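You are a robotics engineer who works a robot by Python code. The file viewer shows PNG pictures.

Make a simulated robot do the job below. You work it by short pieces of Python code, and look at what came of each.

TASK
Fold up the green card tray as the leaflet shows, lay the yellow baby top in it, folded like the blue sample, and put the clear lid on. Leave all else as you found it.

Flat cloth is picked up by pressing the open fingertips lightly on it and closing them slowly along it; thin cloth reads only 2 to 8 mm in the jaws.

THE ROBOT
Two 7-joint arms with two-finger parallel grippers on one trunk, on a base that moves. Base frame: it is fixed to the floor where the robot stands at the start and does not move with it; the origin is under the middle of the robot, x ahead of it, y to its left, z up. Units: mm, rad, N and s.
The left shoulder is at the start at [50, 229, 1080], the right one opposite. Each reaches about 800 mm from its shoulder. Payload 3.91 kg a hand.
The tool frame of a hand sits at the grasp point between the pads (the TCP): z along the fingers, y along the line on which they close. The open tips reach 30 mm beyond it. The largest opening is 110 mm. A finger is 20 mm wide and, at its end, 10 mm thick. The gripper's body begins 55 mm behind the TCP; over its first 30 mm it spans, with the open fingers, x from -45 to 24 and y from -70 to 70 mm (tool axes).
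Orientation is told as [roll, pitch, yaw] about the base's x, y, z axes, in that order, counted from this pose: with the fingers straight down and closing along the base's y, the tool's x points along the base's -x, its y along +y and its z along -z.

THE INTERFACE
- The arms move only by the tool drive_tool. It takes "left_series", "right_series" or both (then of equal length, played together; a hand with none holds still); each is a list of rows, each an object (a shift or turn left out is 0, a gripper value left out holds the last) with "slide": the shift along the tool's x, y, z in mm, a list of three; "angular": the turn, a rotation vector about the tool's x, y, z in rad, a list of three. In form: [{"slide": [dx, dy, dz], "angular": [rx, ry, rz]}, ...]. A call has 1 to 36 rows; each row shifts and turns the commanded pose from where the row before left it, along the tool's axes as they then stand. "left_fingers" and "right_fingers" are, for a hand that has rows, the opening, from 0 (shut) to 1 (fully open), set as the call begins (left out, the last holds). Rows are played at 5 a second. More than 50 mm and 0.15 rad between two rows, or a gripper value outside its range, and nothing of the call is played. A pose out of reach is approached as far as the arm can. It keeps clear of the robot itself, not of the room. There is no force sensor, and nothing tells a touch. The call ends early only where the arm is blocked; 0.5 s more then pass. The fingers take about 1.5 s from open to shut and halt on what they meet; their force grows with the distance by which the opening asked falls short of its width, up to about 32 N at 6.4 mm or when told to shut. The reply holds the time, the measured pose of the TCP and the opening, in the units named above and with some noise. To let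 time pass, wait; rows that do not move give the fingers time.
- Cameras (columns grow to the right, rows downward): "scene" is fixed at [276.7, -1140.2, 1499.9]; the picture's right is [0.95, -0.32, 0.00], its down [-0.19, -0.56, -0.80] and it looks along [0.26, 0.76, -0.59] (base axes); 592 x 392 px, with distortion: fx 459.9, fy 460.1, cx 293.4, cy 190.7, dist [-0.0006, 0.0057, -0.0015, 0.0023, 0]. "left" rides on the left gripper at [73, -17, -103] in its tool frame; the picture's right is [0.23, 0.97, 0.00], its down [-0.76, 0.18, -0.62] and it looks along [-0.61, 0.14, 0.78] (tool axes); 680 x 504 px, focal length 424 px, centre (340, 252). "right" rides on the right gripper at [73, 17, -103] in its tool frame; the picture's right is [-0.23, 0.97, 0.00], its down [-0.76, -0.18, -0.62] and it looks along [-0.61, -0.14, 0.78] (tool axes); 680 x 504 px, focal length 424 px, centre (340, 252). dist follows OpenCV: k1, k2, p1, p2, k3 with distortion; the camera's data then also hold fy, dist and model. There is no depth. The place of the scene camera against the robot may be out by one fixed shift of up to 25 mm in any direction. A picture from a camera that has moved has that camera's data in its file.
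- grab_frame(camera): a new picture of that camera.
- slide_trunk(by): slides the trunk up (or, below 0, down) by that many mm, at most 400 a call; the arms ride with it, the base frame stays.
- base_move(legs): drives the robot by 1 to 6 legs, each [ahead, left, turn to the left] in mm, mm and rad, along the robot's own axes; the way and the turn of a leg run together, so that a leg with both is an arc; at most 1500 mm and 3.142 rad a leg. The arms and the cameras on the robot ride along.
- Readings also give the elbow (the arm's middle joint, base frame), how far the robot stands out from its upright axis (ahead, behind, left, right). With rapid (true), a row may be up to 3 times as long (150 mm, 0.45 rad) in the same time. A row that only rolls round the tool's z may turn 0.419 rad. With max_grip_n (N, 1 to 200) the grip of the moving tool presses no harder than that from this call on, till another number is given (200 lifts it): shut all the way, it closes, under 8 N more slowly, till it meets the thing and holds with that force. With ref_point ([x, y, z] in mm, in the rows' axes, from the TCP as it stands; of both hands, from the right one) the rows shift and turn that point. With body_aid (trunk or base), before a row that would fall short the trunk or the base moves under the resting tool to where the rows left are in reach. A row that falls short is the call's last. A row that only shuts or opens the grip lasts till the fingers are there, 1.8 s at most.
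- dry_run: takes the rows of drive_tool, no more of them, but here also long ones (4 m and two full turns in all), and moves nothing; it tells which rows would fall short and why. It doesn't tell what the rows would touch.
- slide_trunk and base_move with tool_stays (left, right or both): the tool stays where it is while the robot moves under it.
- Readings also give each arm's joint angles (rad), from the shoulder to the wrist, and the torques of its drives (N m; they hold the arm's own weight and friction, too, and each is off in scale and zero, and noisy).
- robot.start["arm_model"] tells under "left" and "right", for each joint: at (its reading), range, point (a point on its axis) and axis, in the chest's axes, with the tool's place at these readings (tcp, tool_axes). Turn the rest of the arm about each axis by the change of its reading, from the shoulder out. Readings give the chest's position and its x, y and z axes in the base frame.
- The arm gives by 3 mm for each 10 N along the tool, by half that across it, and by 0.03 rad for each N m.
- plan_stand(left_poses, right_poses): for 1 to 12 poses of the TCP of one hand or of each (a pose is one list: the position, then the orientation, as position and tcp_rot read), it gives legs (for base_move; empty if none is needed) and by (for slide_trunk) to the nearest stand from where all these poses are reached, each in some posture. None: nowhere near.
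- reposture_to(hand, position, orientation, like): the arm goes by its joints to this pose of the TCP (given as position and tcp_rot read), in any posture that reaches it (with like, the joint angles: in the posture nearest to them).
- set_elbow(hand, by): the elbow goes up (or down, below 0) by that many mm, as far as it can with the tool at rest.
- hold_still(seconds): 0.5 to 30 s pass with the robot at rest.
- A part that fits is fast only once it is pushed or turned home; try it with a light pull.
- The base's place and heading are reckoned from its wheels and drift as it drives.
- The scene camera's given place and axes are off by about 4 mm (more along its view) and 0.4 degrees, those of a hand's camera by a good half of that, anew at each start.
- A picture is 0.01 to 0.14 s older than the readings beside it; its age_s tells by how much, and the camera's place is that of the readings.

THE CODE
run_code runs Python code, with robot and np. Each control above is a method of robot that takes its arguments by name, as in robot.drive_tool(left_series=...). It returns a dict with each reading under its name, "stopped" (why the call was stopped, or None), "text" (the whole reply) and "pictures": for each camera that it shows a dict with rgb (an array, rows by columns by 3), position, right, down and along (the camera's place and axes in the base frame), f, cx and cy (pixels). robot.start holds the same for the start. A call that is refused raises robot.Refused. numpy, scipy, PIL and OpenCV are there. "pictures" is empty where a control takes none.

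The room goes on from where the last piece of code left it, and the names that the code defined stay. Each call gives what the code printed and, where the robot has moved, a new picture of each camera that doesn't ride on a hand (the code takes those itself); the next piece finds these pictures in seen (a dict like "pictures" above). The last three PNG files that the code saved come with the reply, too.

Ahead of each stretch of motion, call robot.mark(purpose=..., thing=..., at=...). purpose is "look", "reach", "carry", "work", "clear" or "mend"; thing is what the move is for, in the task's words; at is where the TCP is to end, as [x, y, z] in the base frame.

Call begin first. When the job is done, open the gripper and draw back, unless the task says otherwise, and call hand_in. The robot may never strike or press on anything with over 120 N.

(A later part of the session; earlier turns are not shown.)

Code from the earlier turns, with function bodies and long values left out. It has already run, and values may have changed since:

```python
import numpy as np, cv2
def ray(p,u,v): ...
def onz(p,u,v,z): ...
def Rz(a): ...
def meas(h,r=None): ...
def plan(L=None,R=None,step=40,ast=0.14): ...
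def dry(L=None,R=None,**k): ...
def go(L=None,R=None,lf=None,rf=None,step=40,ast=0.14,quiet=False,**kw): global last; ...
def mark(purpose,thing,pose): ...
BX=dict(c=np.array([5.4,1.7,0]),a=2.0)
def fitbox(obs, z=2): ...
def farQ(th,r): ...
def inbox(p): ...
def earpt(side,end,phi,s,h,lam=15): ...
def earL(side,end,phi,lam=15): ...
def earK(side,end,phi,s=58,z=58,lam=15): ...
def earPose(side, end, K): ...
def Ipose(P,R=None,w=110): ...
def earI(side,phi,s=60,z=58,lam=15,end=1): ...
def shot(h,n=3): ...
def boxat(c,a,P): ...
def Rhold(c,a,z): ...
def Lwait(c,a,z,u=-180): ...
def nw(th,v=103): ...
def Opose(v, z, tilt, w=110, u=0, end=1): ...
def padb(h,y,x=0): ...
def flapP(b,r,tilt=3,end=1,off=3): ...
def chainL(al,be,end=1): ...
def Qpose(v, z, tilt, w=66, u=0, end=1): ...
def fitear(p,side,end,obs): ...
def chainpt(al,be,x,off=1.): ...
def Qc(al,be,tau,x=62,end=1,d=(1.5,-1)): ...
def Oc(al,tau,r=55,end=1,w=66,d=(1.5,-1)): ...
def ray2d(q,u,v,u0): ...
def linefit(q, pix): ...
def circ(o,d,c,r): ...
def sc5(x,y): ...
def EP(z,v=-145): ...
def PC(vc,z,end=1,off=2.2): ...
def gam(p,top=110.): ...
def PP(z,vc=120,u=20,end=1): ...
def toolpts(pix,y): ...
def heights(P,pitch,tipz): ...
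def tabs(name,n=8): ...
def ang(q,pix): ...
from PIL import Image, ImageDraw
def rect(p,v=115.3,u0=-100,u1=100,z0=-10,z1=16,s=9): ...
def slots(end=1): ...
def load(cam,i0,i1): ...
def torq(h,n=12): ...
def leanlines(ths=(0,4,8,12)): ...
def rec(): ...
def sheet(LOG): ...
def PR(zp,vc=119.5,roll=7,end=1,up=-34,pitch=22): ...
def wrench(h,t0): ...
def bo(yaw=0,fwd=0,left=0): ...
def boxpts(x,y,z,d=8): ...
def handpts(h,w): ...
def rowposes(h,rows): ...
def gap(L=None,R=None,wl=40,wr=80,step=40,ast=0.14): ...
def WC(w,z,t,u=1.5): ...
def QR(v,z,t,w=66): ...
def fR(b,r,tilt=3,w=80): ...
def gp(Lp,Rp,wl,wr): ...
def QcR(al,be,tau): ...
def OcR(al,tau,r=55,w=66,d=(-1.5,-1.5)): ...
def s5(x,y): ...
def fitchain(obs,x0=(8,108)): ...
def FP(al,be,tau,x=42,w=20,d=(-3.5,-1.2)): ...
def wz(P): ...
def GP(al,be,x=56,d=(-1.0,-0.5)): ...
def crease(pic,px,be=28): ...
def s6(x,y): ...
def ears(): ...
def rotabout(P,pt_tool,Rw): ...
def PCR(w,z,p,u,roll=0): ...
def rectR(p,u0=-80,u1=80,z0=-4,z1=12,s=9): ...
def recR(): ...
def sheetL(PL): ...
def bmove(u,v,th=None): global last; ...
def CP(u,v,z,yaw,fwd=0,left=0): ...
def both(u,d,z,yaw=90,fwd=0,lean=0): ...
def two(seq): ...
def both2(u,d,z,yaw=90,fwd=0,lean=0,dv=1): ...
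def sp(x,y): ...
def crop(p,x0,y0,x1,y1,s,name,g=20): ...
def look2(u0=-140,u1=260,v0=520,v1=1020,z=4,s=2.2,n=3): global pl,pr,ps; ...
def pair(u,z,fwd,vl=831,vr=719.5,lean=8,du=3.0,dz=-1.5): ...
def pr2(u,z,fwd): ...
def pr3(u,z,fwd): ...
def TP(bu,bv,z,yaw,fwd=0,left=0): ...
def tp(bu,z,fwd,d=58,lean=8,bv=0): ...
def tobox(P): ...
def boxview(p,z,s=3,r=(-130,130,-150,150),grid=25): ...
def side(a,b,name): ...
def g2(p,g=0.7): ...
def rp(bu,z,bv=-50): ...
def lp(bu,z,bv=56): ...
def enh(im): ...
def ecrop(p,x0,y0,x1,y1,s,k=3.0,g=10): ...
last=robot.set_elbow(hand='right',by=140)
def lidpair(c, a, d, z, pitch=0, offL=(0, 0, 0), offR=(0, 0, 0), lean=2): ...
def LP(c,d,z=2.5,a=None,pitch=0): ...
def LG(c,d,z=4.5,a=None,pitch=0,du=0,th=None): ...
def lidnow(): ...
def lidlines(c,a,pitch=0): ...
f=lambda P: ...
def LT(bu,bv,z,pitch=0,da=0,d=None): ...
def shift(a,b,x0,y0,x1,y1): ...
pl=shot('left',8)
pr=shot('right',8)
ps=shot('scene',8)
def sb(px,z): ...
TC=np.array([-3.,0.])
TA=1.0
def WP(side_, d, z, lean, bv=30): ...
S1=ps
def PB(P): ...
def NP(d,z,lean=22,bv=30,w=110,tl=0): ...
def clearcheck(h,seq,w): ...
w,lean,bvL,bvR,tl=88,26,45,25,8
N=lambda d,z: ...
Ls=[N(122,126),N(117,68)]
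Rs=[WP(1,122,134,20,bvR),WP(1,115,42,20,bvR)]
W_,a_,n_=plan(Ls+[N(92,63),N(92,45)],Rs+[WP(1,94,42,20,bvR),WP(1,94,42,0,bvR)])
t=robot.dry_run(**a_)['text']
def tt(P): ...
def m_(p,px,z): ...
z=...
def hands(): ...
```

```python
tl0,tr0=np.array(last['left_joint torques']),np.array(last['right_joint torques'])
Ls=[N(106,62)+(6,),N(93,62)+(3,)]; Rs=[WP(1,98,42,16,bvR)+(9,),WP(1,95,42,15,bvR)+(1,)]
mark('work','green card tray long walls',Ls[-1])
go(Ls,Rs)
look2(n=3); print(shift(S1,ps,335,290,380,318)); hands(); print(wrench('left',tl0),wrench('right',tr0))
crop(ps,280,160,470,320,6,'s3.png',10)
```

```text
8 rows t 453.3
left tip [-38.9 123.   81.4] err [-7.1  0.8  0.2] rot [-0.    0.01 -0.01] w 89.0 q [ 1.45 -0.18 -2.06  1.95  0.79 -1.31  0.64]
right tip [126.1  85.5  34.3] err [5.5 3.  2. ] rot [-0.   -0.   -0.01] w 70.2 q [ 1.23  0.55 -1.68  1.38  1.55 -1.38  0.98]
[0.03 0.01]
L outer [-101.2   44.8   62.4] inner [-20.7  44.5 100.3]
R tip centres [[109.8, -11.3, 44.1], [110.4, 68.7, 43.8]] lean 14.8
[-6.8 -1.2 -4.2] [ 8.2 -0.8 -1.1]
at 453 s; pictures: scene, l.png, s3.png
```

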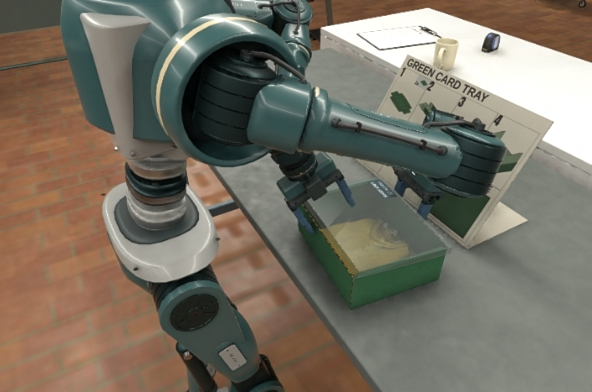

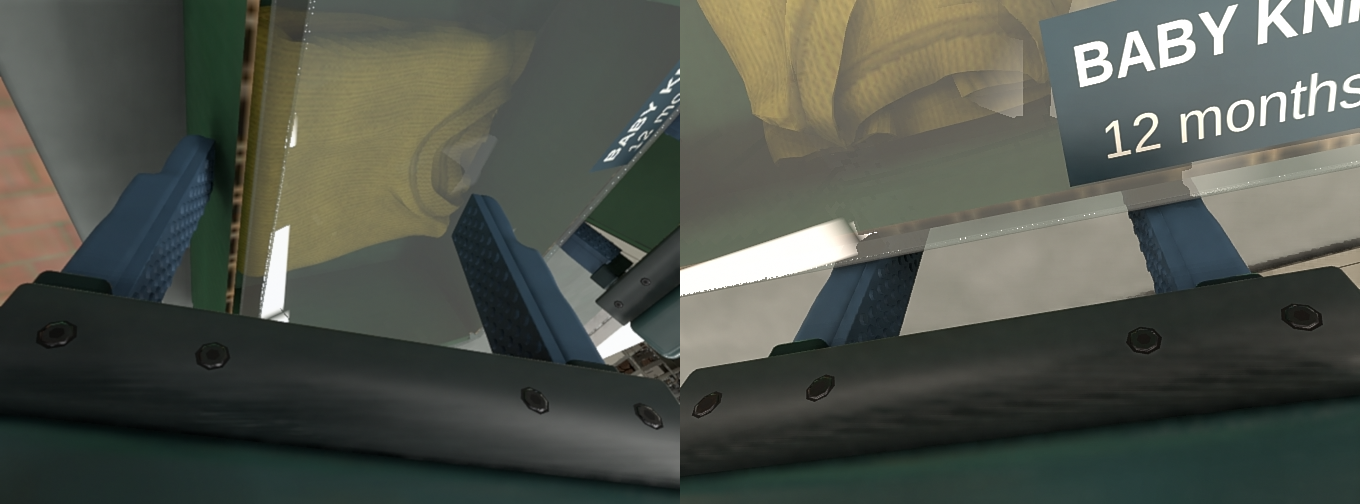

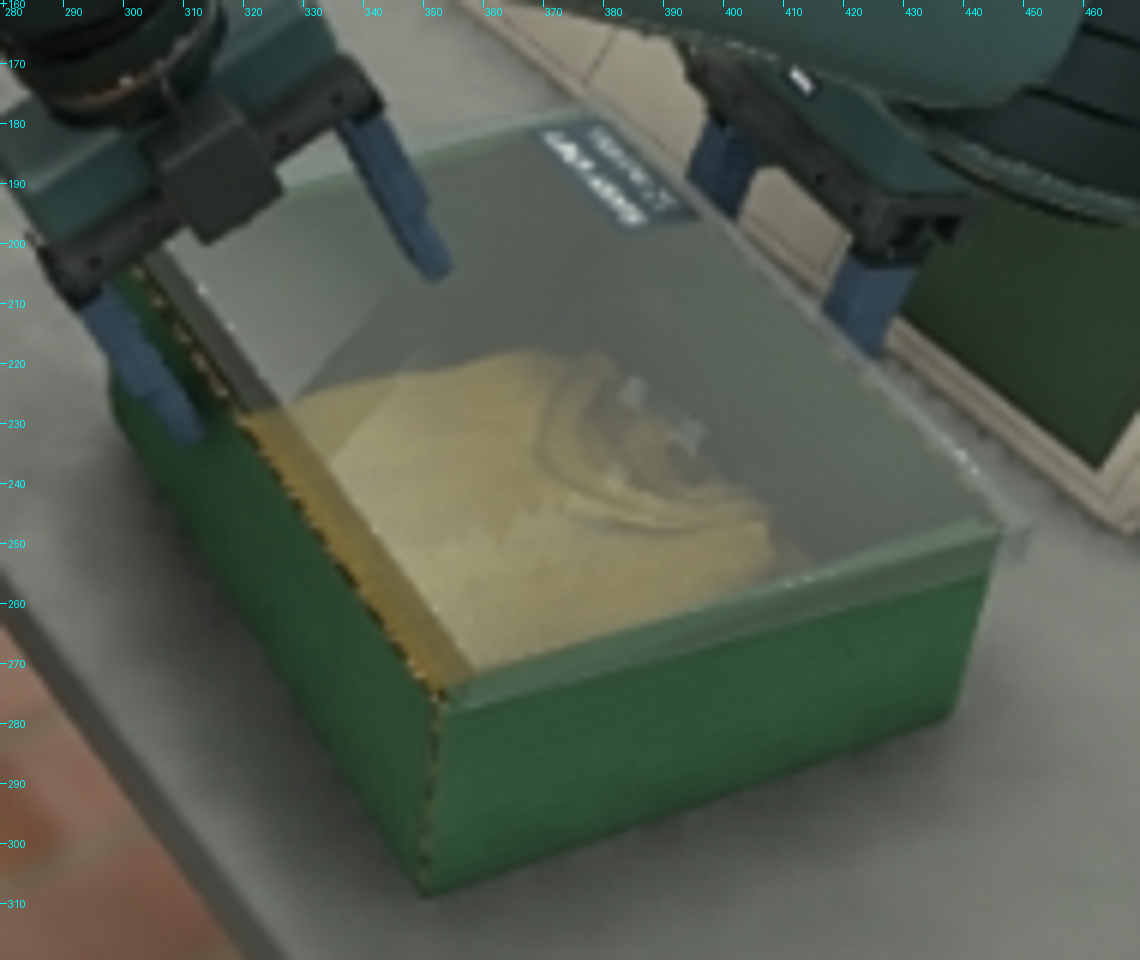

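```python
crop(pl,170,0,330,330,4,'s2.png',20)
crop(g2(pr),0,100,680,330,2,'s3.png',20)
```

```text
at 453 s; pictures: s2.png, s3.png
```

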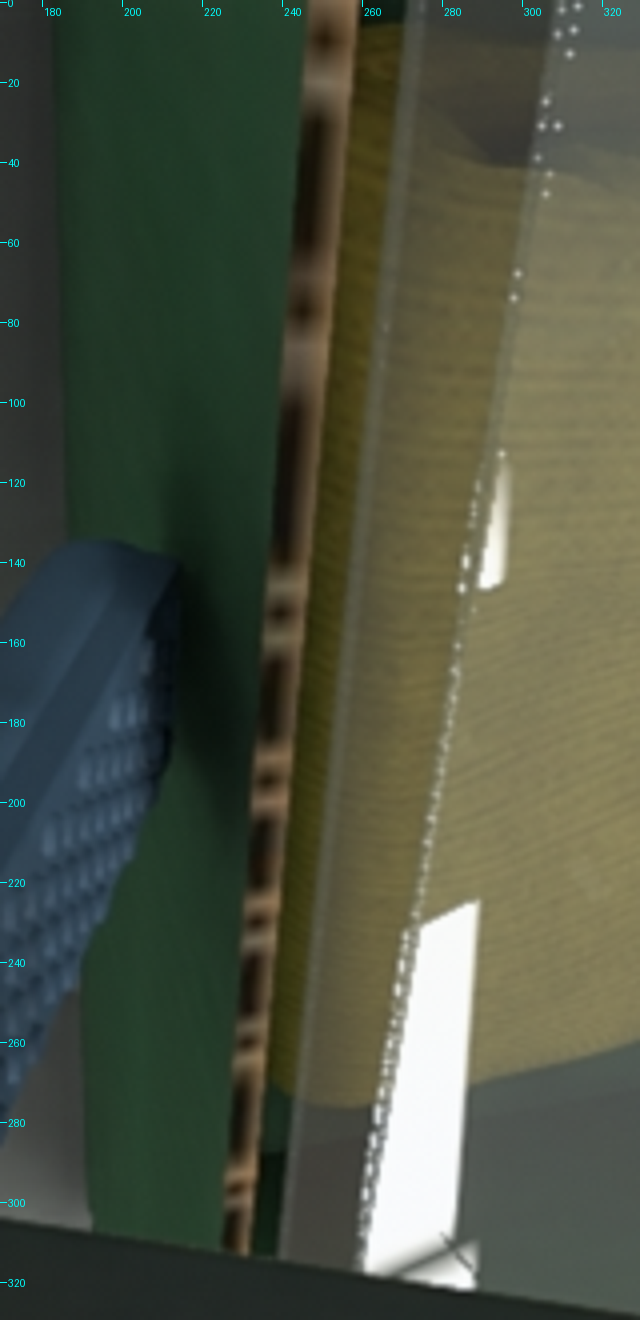

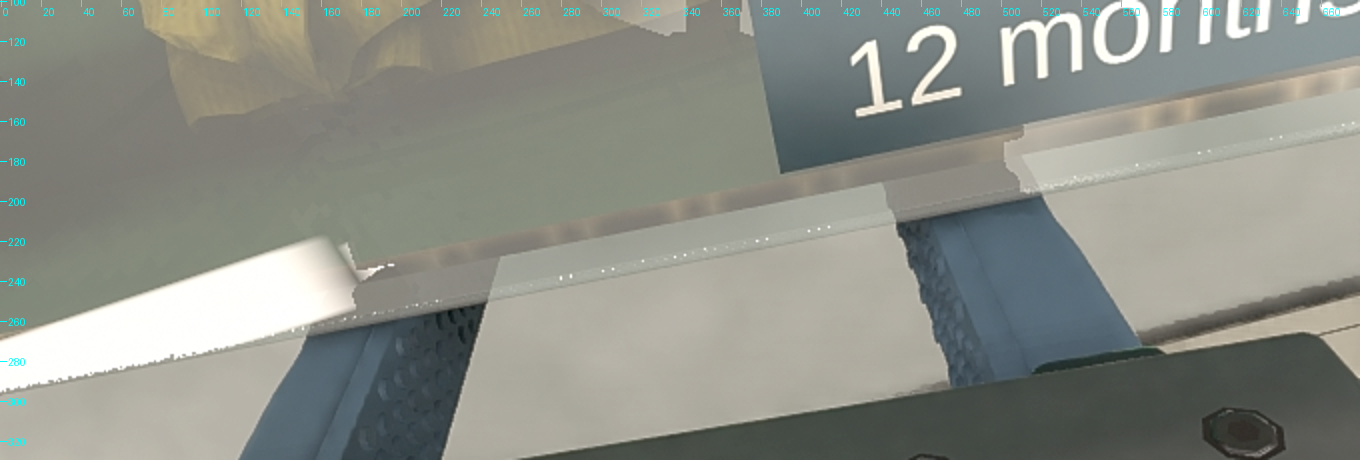

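```python
for nm,p,pts,z in [('near wall outer',pl,[(246,0),(225,310)],83),('near wall inner',pl,[(258.5,0),(232,312)],83),('near base',pl,[(182,0),(191,290)],0),('skirt bot outer',pl,[(271,0),(239,312)],86),('lid top near',pl,[(310,0),(259,315)],102.7),('far wall outer',pr,[(250,227.5),(680,141)],83),('far wall inner',pr,[(250,217),(680,128)],83),('lid far top',pr,[(0,297),(680,167)],86.5)]:
    print(nm,[m_(p,q,z).tolist() for q in pts])
```

```text
near wall outer [[-99.0, 103.8, 83.0], [-100.3, -14.9, 83.0]]
near wall inner [[-96.2, 104.1, 83.0], [-97.3, -17.5, 83.0]]
near base [[-99.6, 73.2, 0.0], [-101.7, -109.4, 0.0]]
skirt bot outer [[-94.4, 105.4, 86.0], [-95.3, -13.9, 86.0]]
lid top near [[-92.8, 111.7, 102.7], [-93.4, 7.6, 102.7]]
far wall outer [[100.9, 11.3, 83.0], [101.3, 108.4, 83.0]]
far wall inner [[98.3, 12.2, 83.0], [98.5, 108.2, 83.0]]
lid far top [[104.7, -59.9, 86.5], [105.8, 106.6, 86.5]]
at 453 s; pictures: none, as the robot has not moved
```

```python
Ls=[N(92,61)]; Rs=[WP(1,93,42,0,bvR)]
print(gap(Ls,Rs,w,70,ast=0.03))
mark('work','clear lid',Rs[-1])
go(Ls,Rs,ast=0.03)
look2(n=3); print(shift(S1,ps,335,290,380,318)); hands(); print(wrench('left',tl0),wrench('right',tr0))
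crop(ps,280,160,470,320,6,'s3.png',10)
```

```text
[47, 42, 38, 33, 29, 24, 20, 15, 11]
9 rows t 455.5
left tip [-36.9 123.   81.5] err [-6.   0.9  1.4] rot [-0.    0.02 -0.01] w 88.9 q [ 1.45 -0.18 -2.06  1.95  0.8  -1.31  0.63]
right tip [128.2  86.4  34.9] err [7.1 4.  2.9] rot [-0.    0.   -0.01] w 70.0 q [ 1.26  0.64 -1.74  1.64  1.28 -1.24  1.22]
[ 0.38 -0.28]
L outer [-99.2  45.2  62.7] inner [-18.7  44.6 100.3]
R tip centres [[109.2, -10.2, 44.9], [109.8, 69.8, 44.9]] lean 0.2
[-7.5 -0.1 -1.9] [ 7.5 -1.4  1.3]
at 456 s; pictures: scene, l.png, s3.png
```

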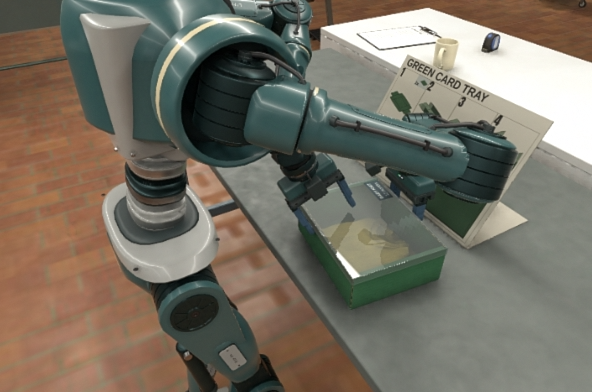

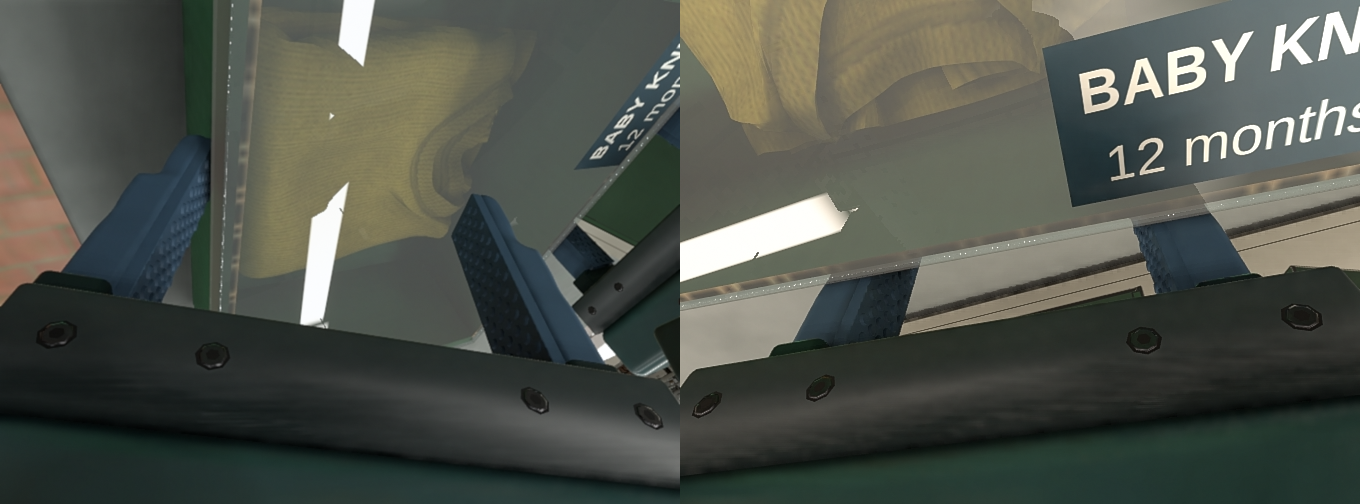

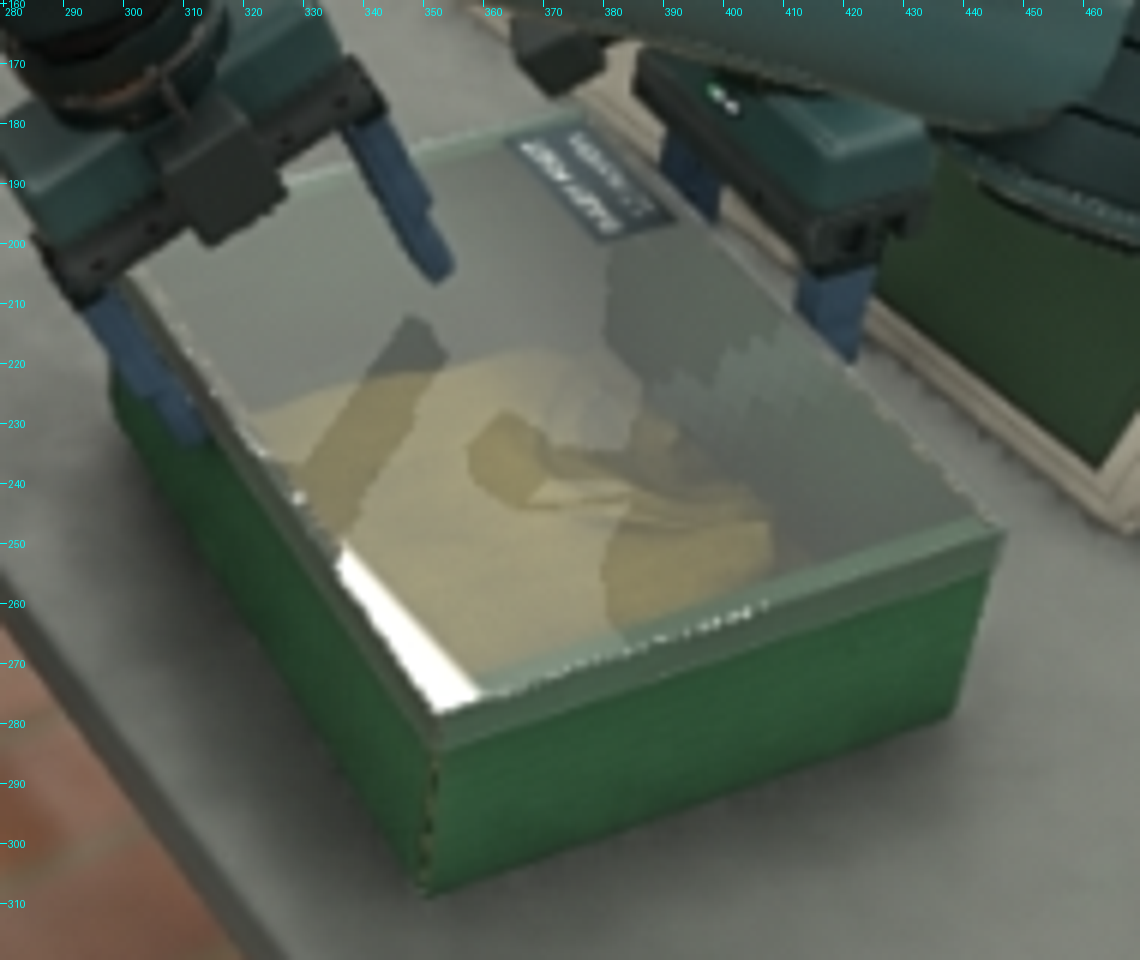

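```python
S2=ps
mark('clear','green card tray long walls',WP(1,108,42,5,bvR))
go([N(102,60)],[WP(1,105,42,4,bvR)],step=4)
Ls=[N(102,52)+(4,),N(102,44)+(2,)]; Rs=[WP(1,116,130,8,bvR)]
print(gap(Ls,Rs,w,70))
mark('work','clear lid',Ls[-1])
go(Ls,Rs)
look2(n=3); print(shift(S2,ps,335,290,380,318)); hands(); print(wrench('left',tl0))
crop(ps,280,160,470,320,6,'s3.png',10)
```

```text
4 rows t 456.8
left tip [-43.7 125.3  81.6] err [-3.2  1.9  2.3] rot [-0.  0. -0.] w 88.6 q [ 1.44 -0.2  -2.07  1.97  0.78 -1.34  0.66]
right tip [136.   83.8  33.5] err [3.6 3.  1.4] rot [-0.01 -0.   -0.01] w 70.1 q [ 1.26  0.61 -1.72  1.54  1.37 -1.27  1.12]
[53, 57, 66, 77, 87, 98]
6 rows t 458.4
left tip [-42.9 122.7  67.7] err [-2.9 -0.6  4.2] rot [-0.01 -0.01 -0.  ] w 88.6 q [ 1.36 -0.18 -2.08  1.94  0.71 -1.37  0.63]
right tip [146.4  84.4 122.5] err [3.8 4.9 2.4] rot [-0. -0. -0.] w 70.1 q [ 1.38  0.62 -1.63  1.56  1.54 -1.47  1.08]
[0.16 0.02]
L outer [-104.4   44.    47.8] inner [-25.3  43.9  87.6]
R tip centres [[129.1, -9.8, 132.5], [129.2, 70.2, 132.2]] lean 7.9
[ 0.9  3.7 10.4]
at 458 s; pictures: scene, l.png, s3.png
```

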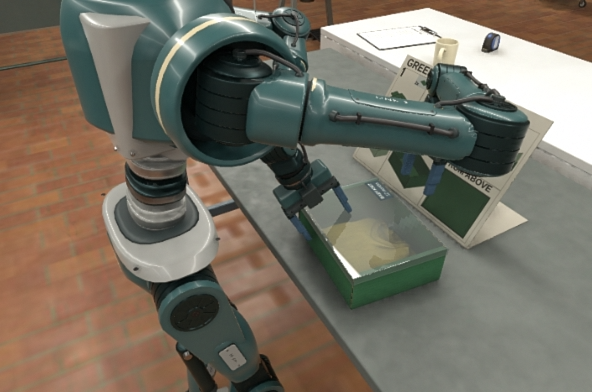

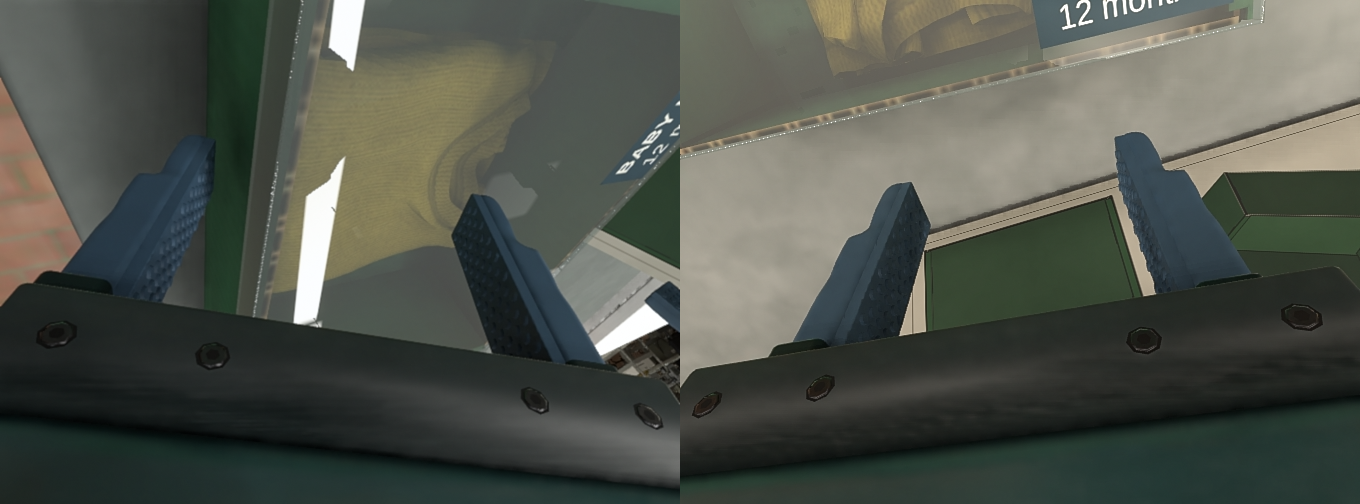

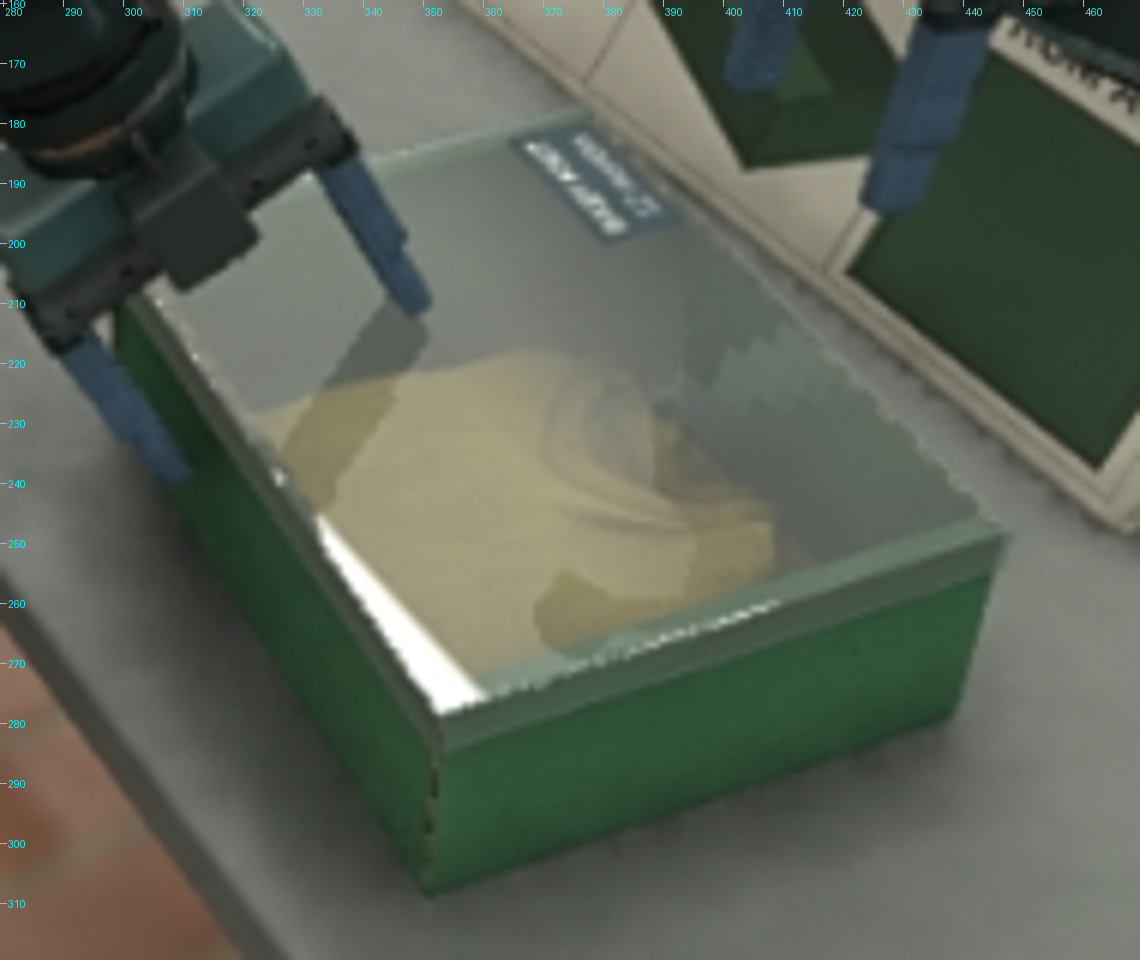

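```python
S3=ps
Ls=[N(108,60)+(10,),N(120,125),CP(60,300,215,0,0,-15)]; Rs=[CP(110,20,190,0,-5,5),CP(50,-160,215,0,0,15)]
W_,a_,n_=plan(Ls,Rs); t=robot.dry_run(**a_)['text']; print(t,gap(Ls,Rs,110,110),clearcheck('left',Ls,110))
if 'every row' in t:
    mark('clear','clear lid',Ls[-1])
    go(Ls,Rs,lf=w,rf=110) if False else None
```

```text
every row is in reach [98, 97, 87, 78, 68, 79, 102, 124, 148, 160, 175, 182, 198, 221, 247, 273, 302, 333] [-2, 5, 37, 69, 71, 74, 39, 43, 50, 59, 69, 79, 89, 98, 112, None, None, None]
at 458 s; pictures: scene
```

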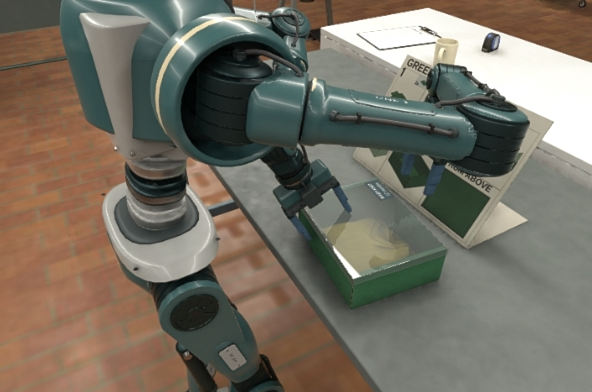

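```python
mark('clear','clear lid',Ls[-1])
go(Ls,Rs)
look2(n=4); print(shift(S3,ps,335,290,380,318))
crop(ps,280,160,470,320,6,'s3.png',10)
Image.fromarray(ps['rgb']).resize((1184,784),Image.LANCZOS).save('s.png')
```

```text
18 rows t 462.4
left tip [ 56.5 300.1 218.4] err [-3.3  0.2  3.4] rot [-0.    0.01  0.  ] w 88.7 q [ 1.33  0.65 -1.35  2.06  1.5  -1.47  1.37]
right tip [  52.7 -157.5  218.7] err [2.7 2.7 3.7] rot [-0.01  0.   -0.  ] w 70.1 q [ 1.43  1.53 -1.46  1.87  1.8  -1.46  0.33]
[0.15 0.09]
at 462 s; pictures: scene, l.png, s3.png, s.png
```

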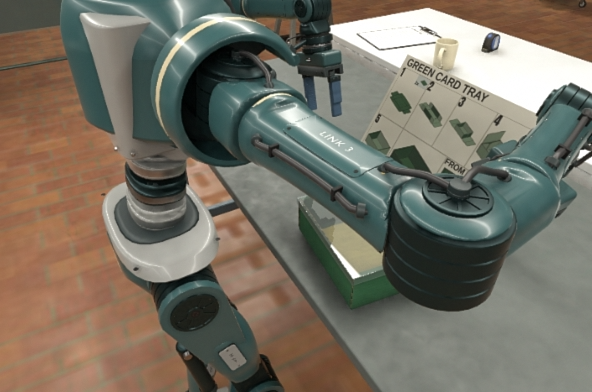

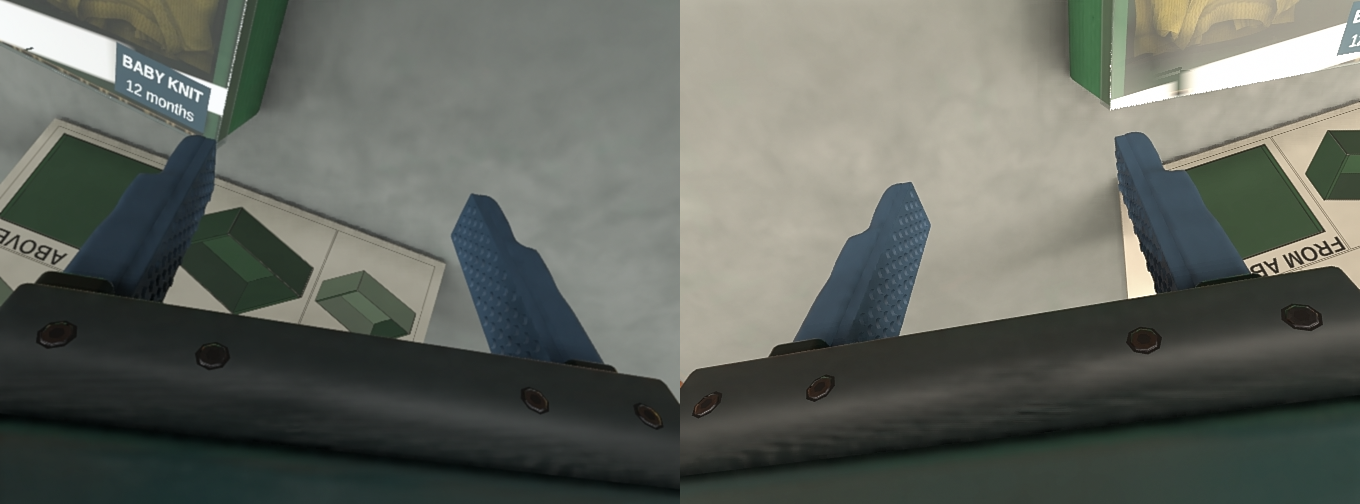

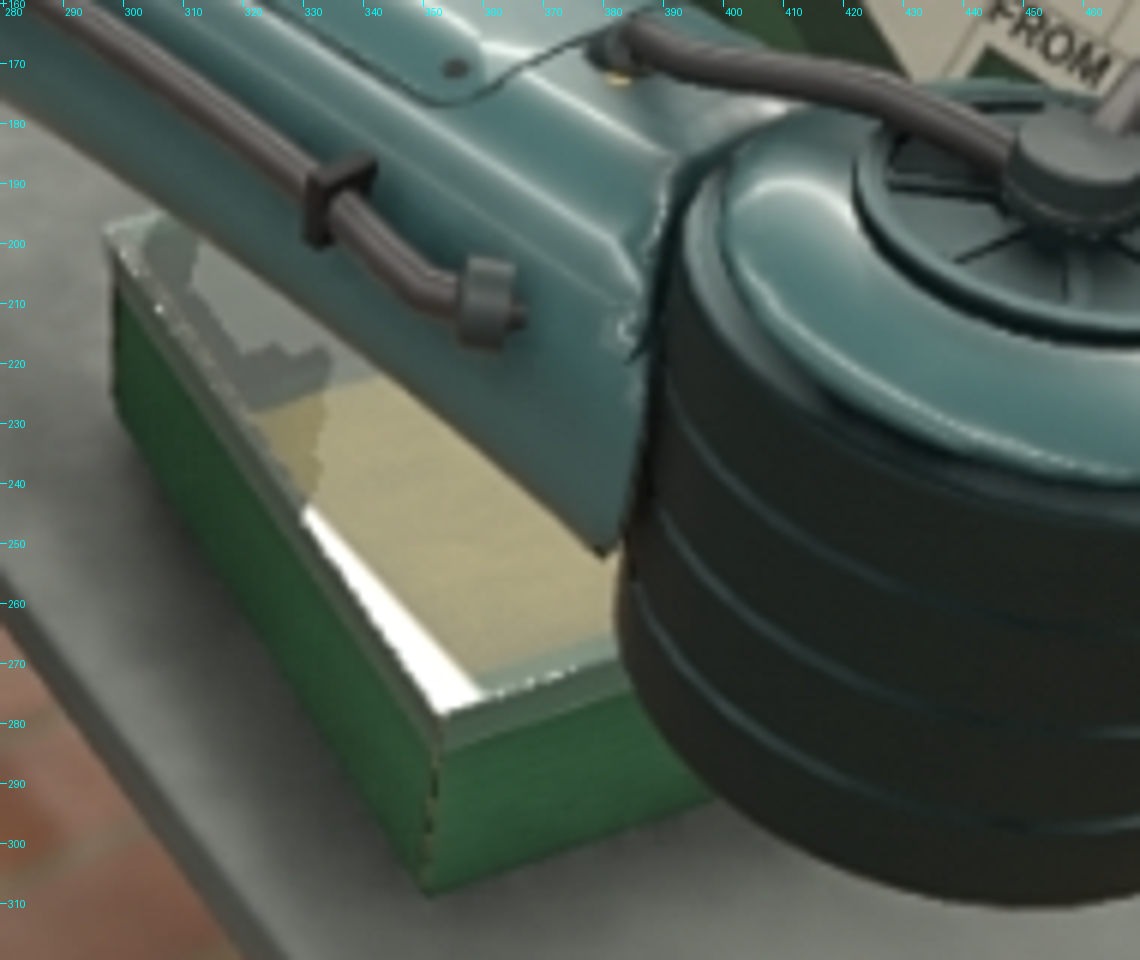

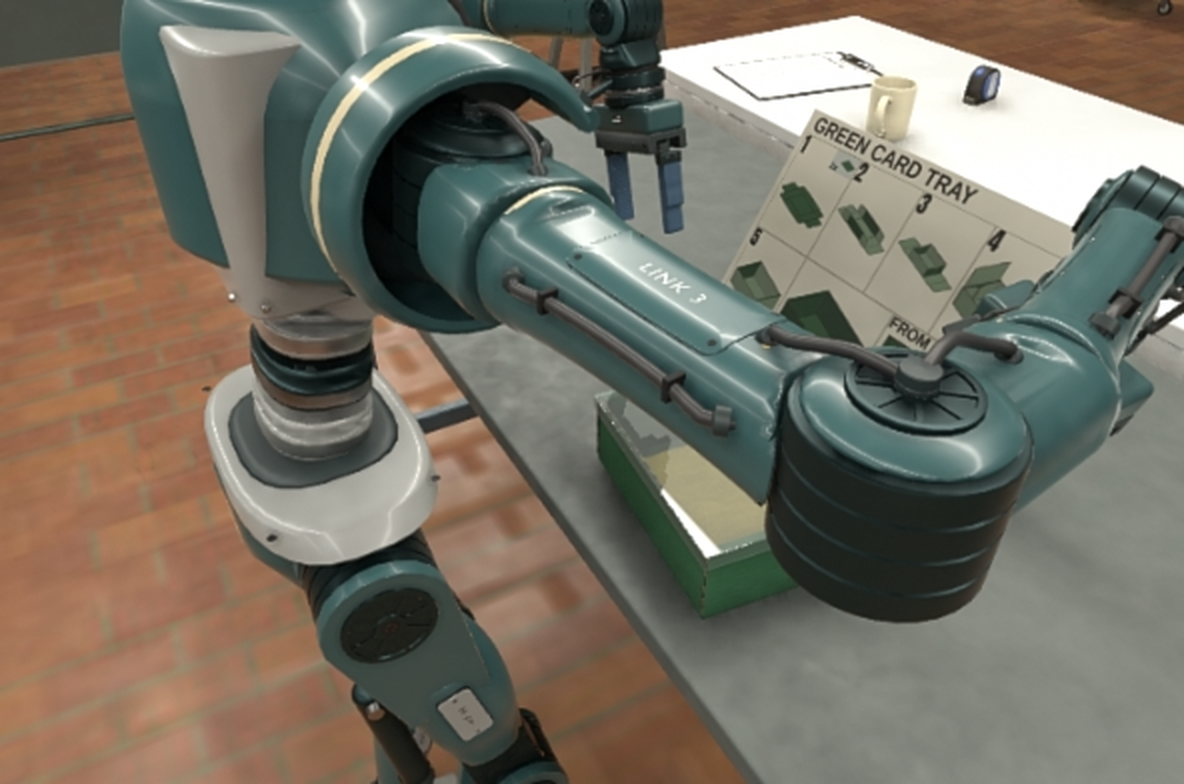

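```python
side(crop(g2(pl),150,0,310,160,4,None),crop(g2(pr),360,0,520,160,4,None),'s2.png')
st=robot.start['pictures']['scene']['rgb']
side(Image.fromarray(st),Image.fromarray(ps['rgb']),'s3.png')
# lid corner heights from the scene camera: top corners against the tray's bottom corners
def hz(top,bot):
    b=onz(ps,*bot,0); o,d=ray(ps,*top); t=((b-o)[:2]@d[:2])/(d[:2]@d[:2]); return (o+t*d)[2].round(1)
print('NR',hz((353,278.3),(350.5,309)),'NL',hz((297,198.3),(298.3,227)),'FR',hz((446.8,248.5),(438.3,278.8)))
print('leaflet shift',shift({'rgb':st},ps,410,58,470,85))
```

```text
NR 82.4 NL 81.9 FR 82.9
leaflet shift [ 0.27 -0.02]
at 462 s; pictures: s2.png, s3.png
```

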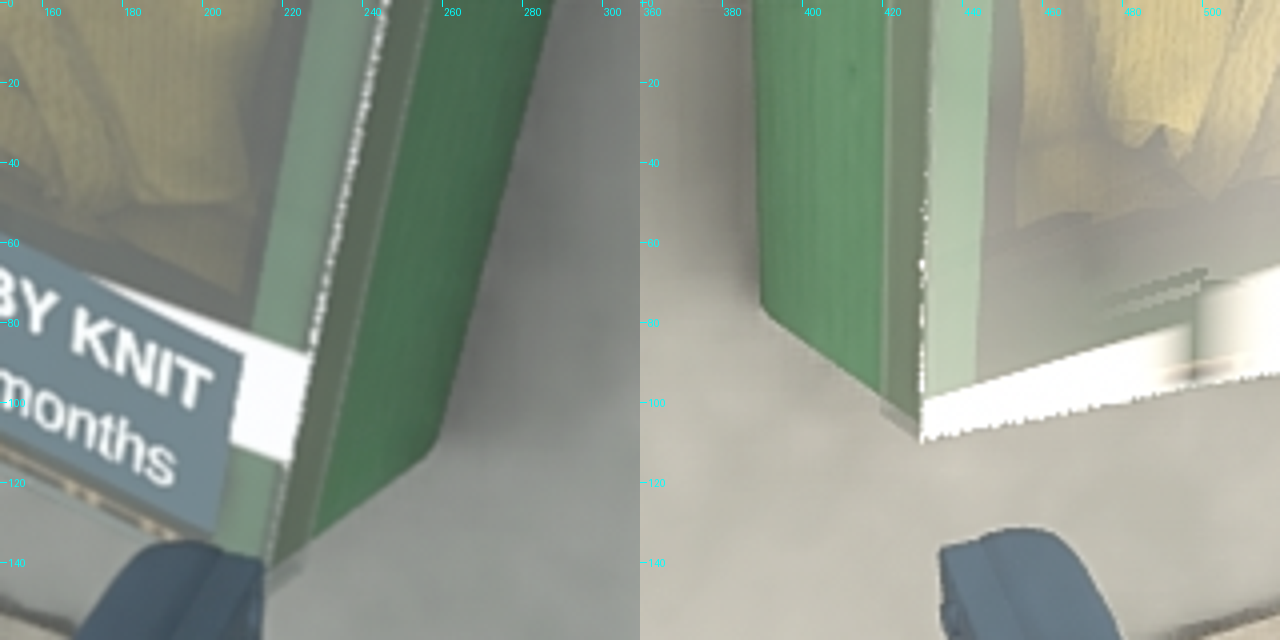

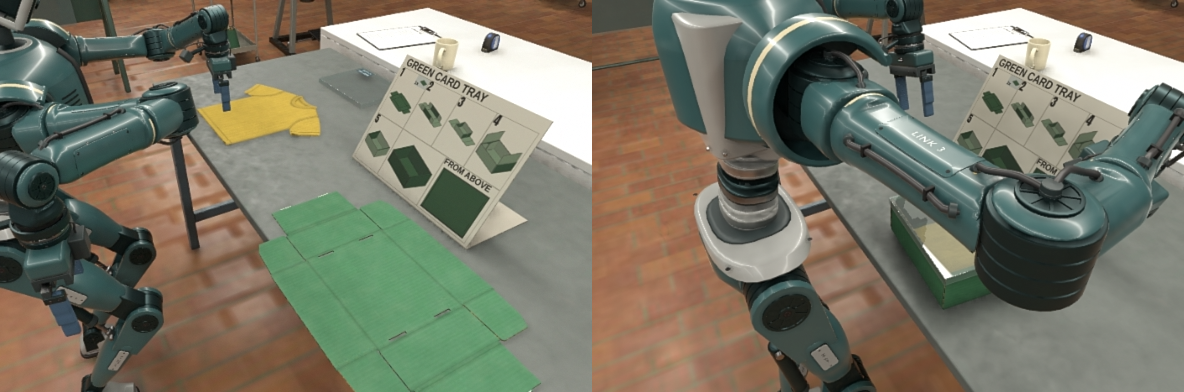

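Request:
hand_in()

```text
Handed in.
```

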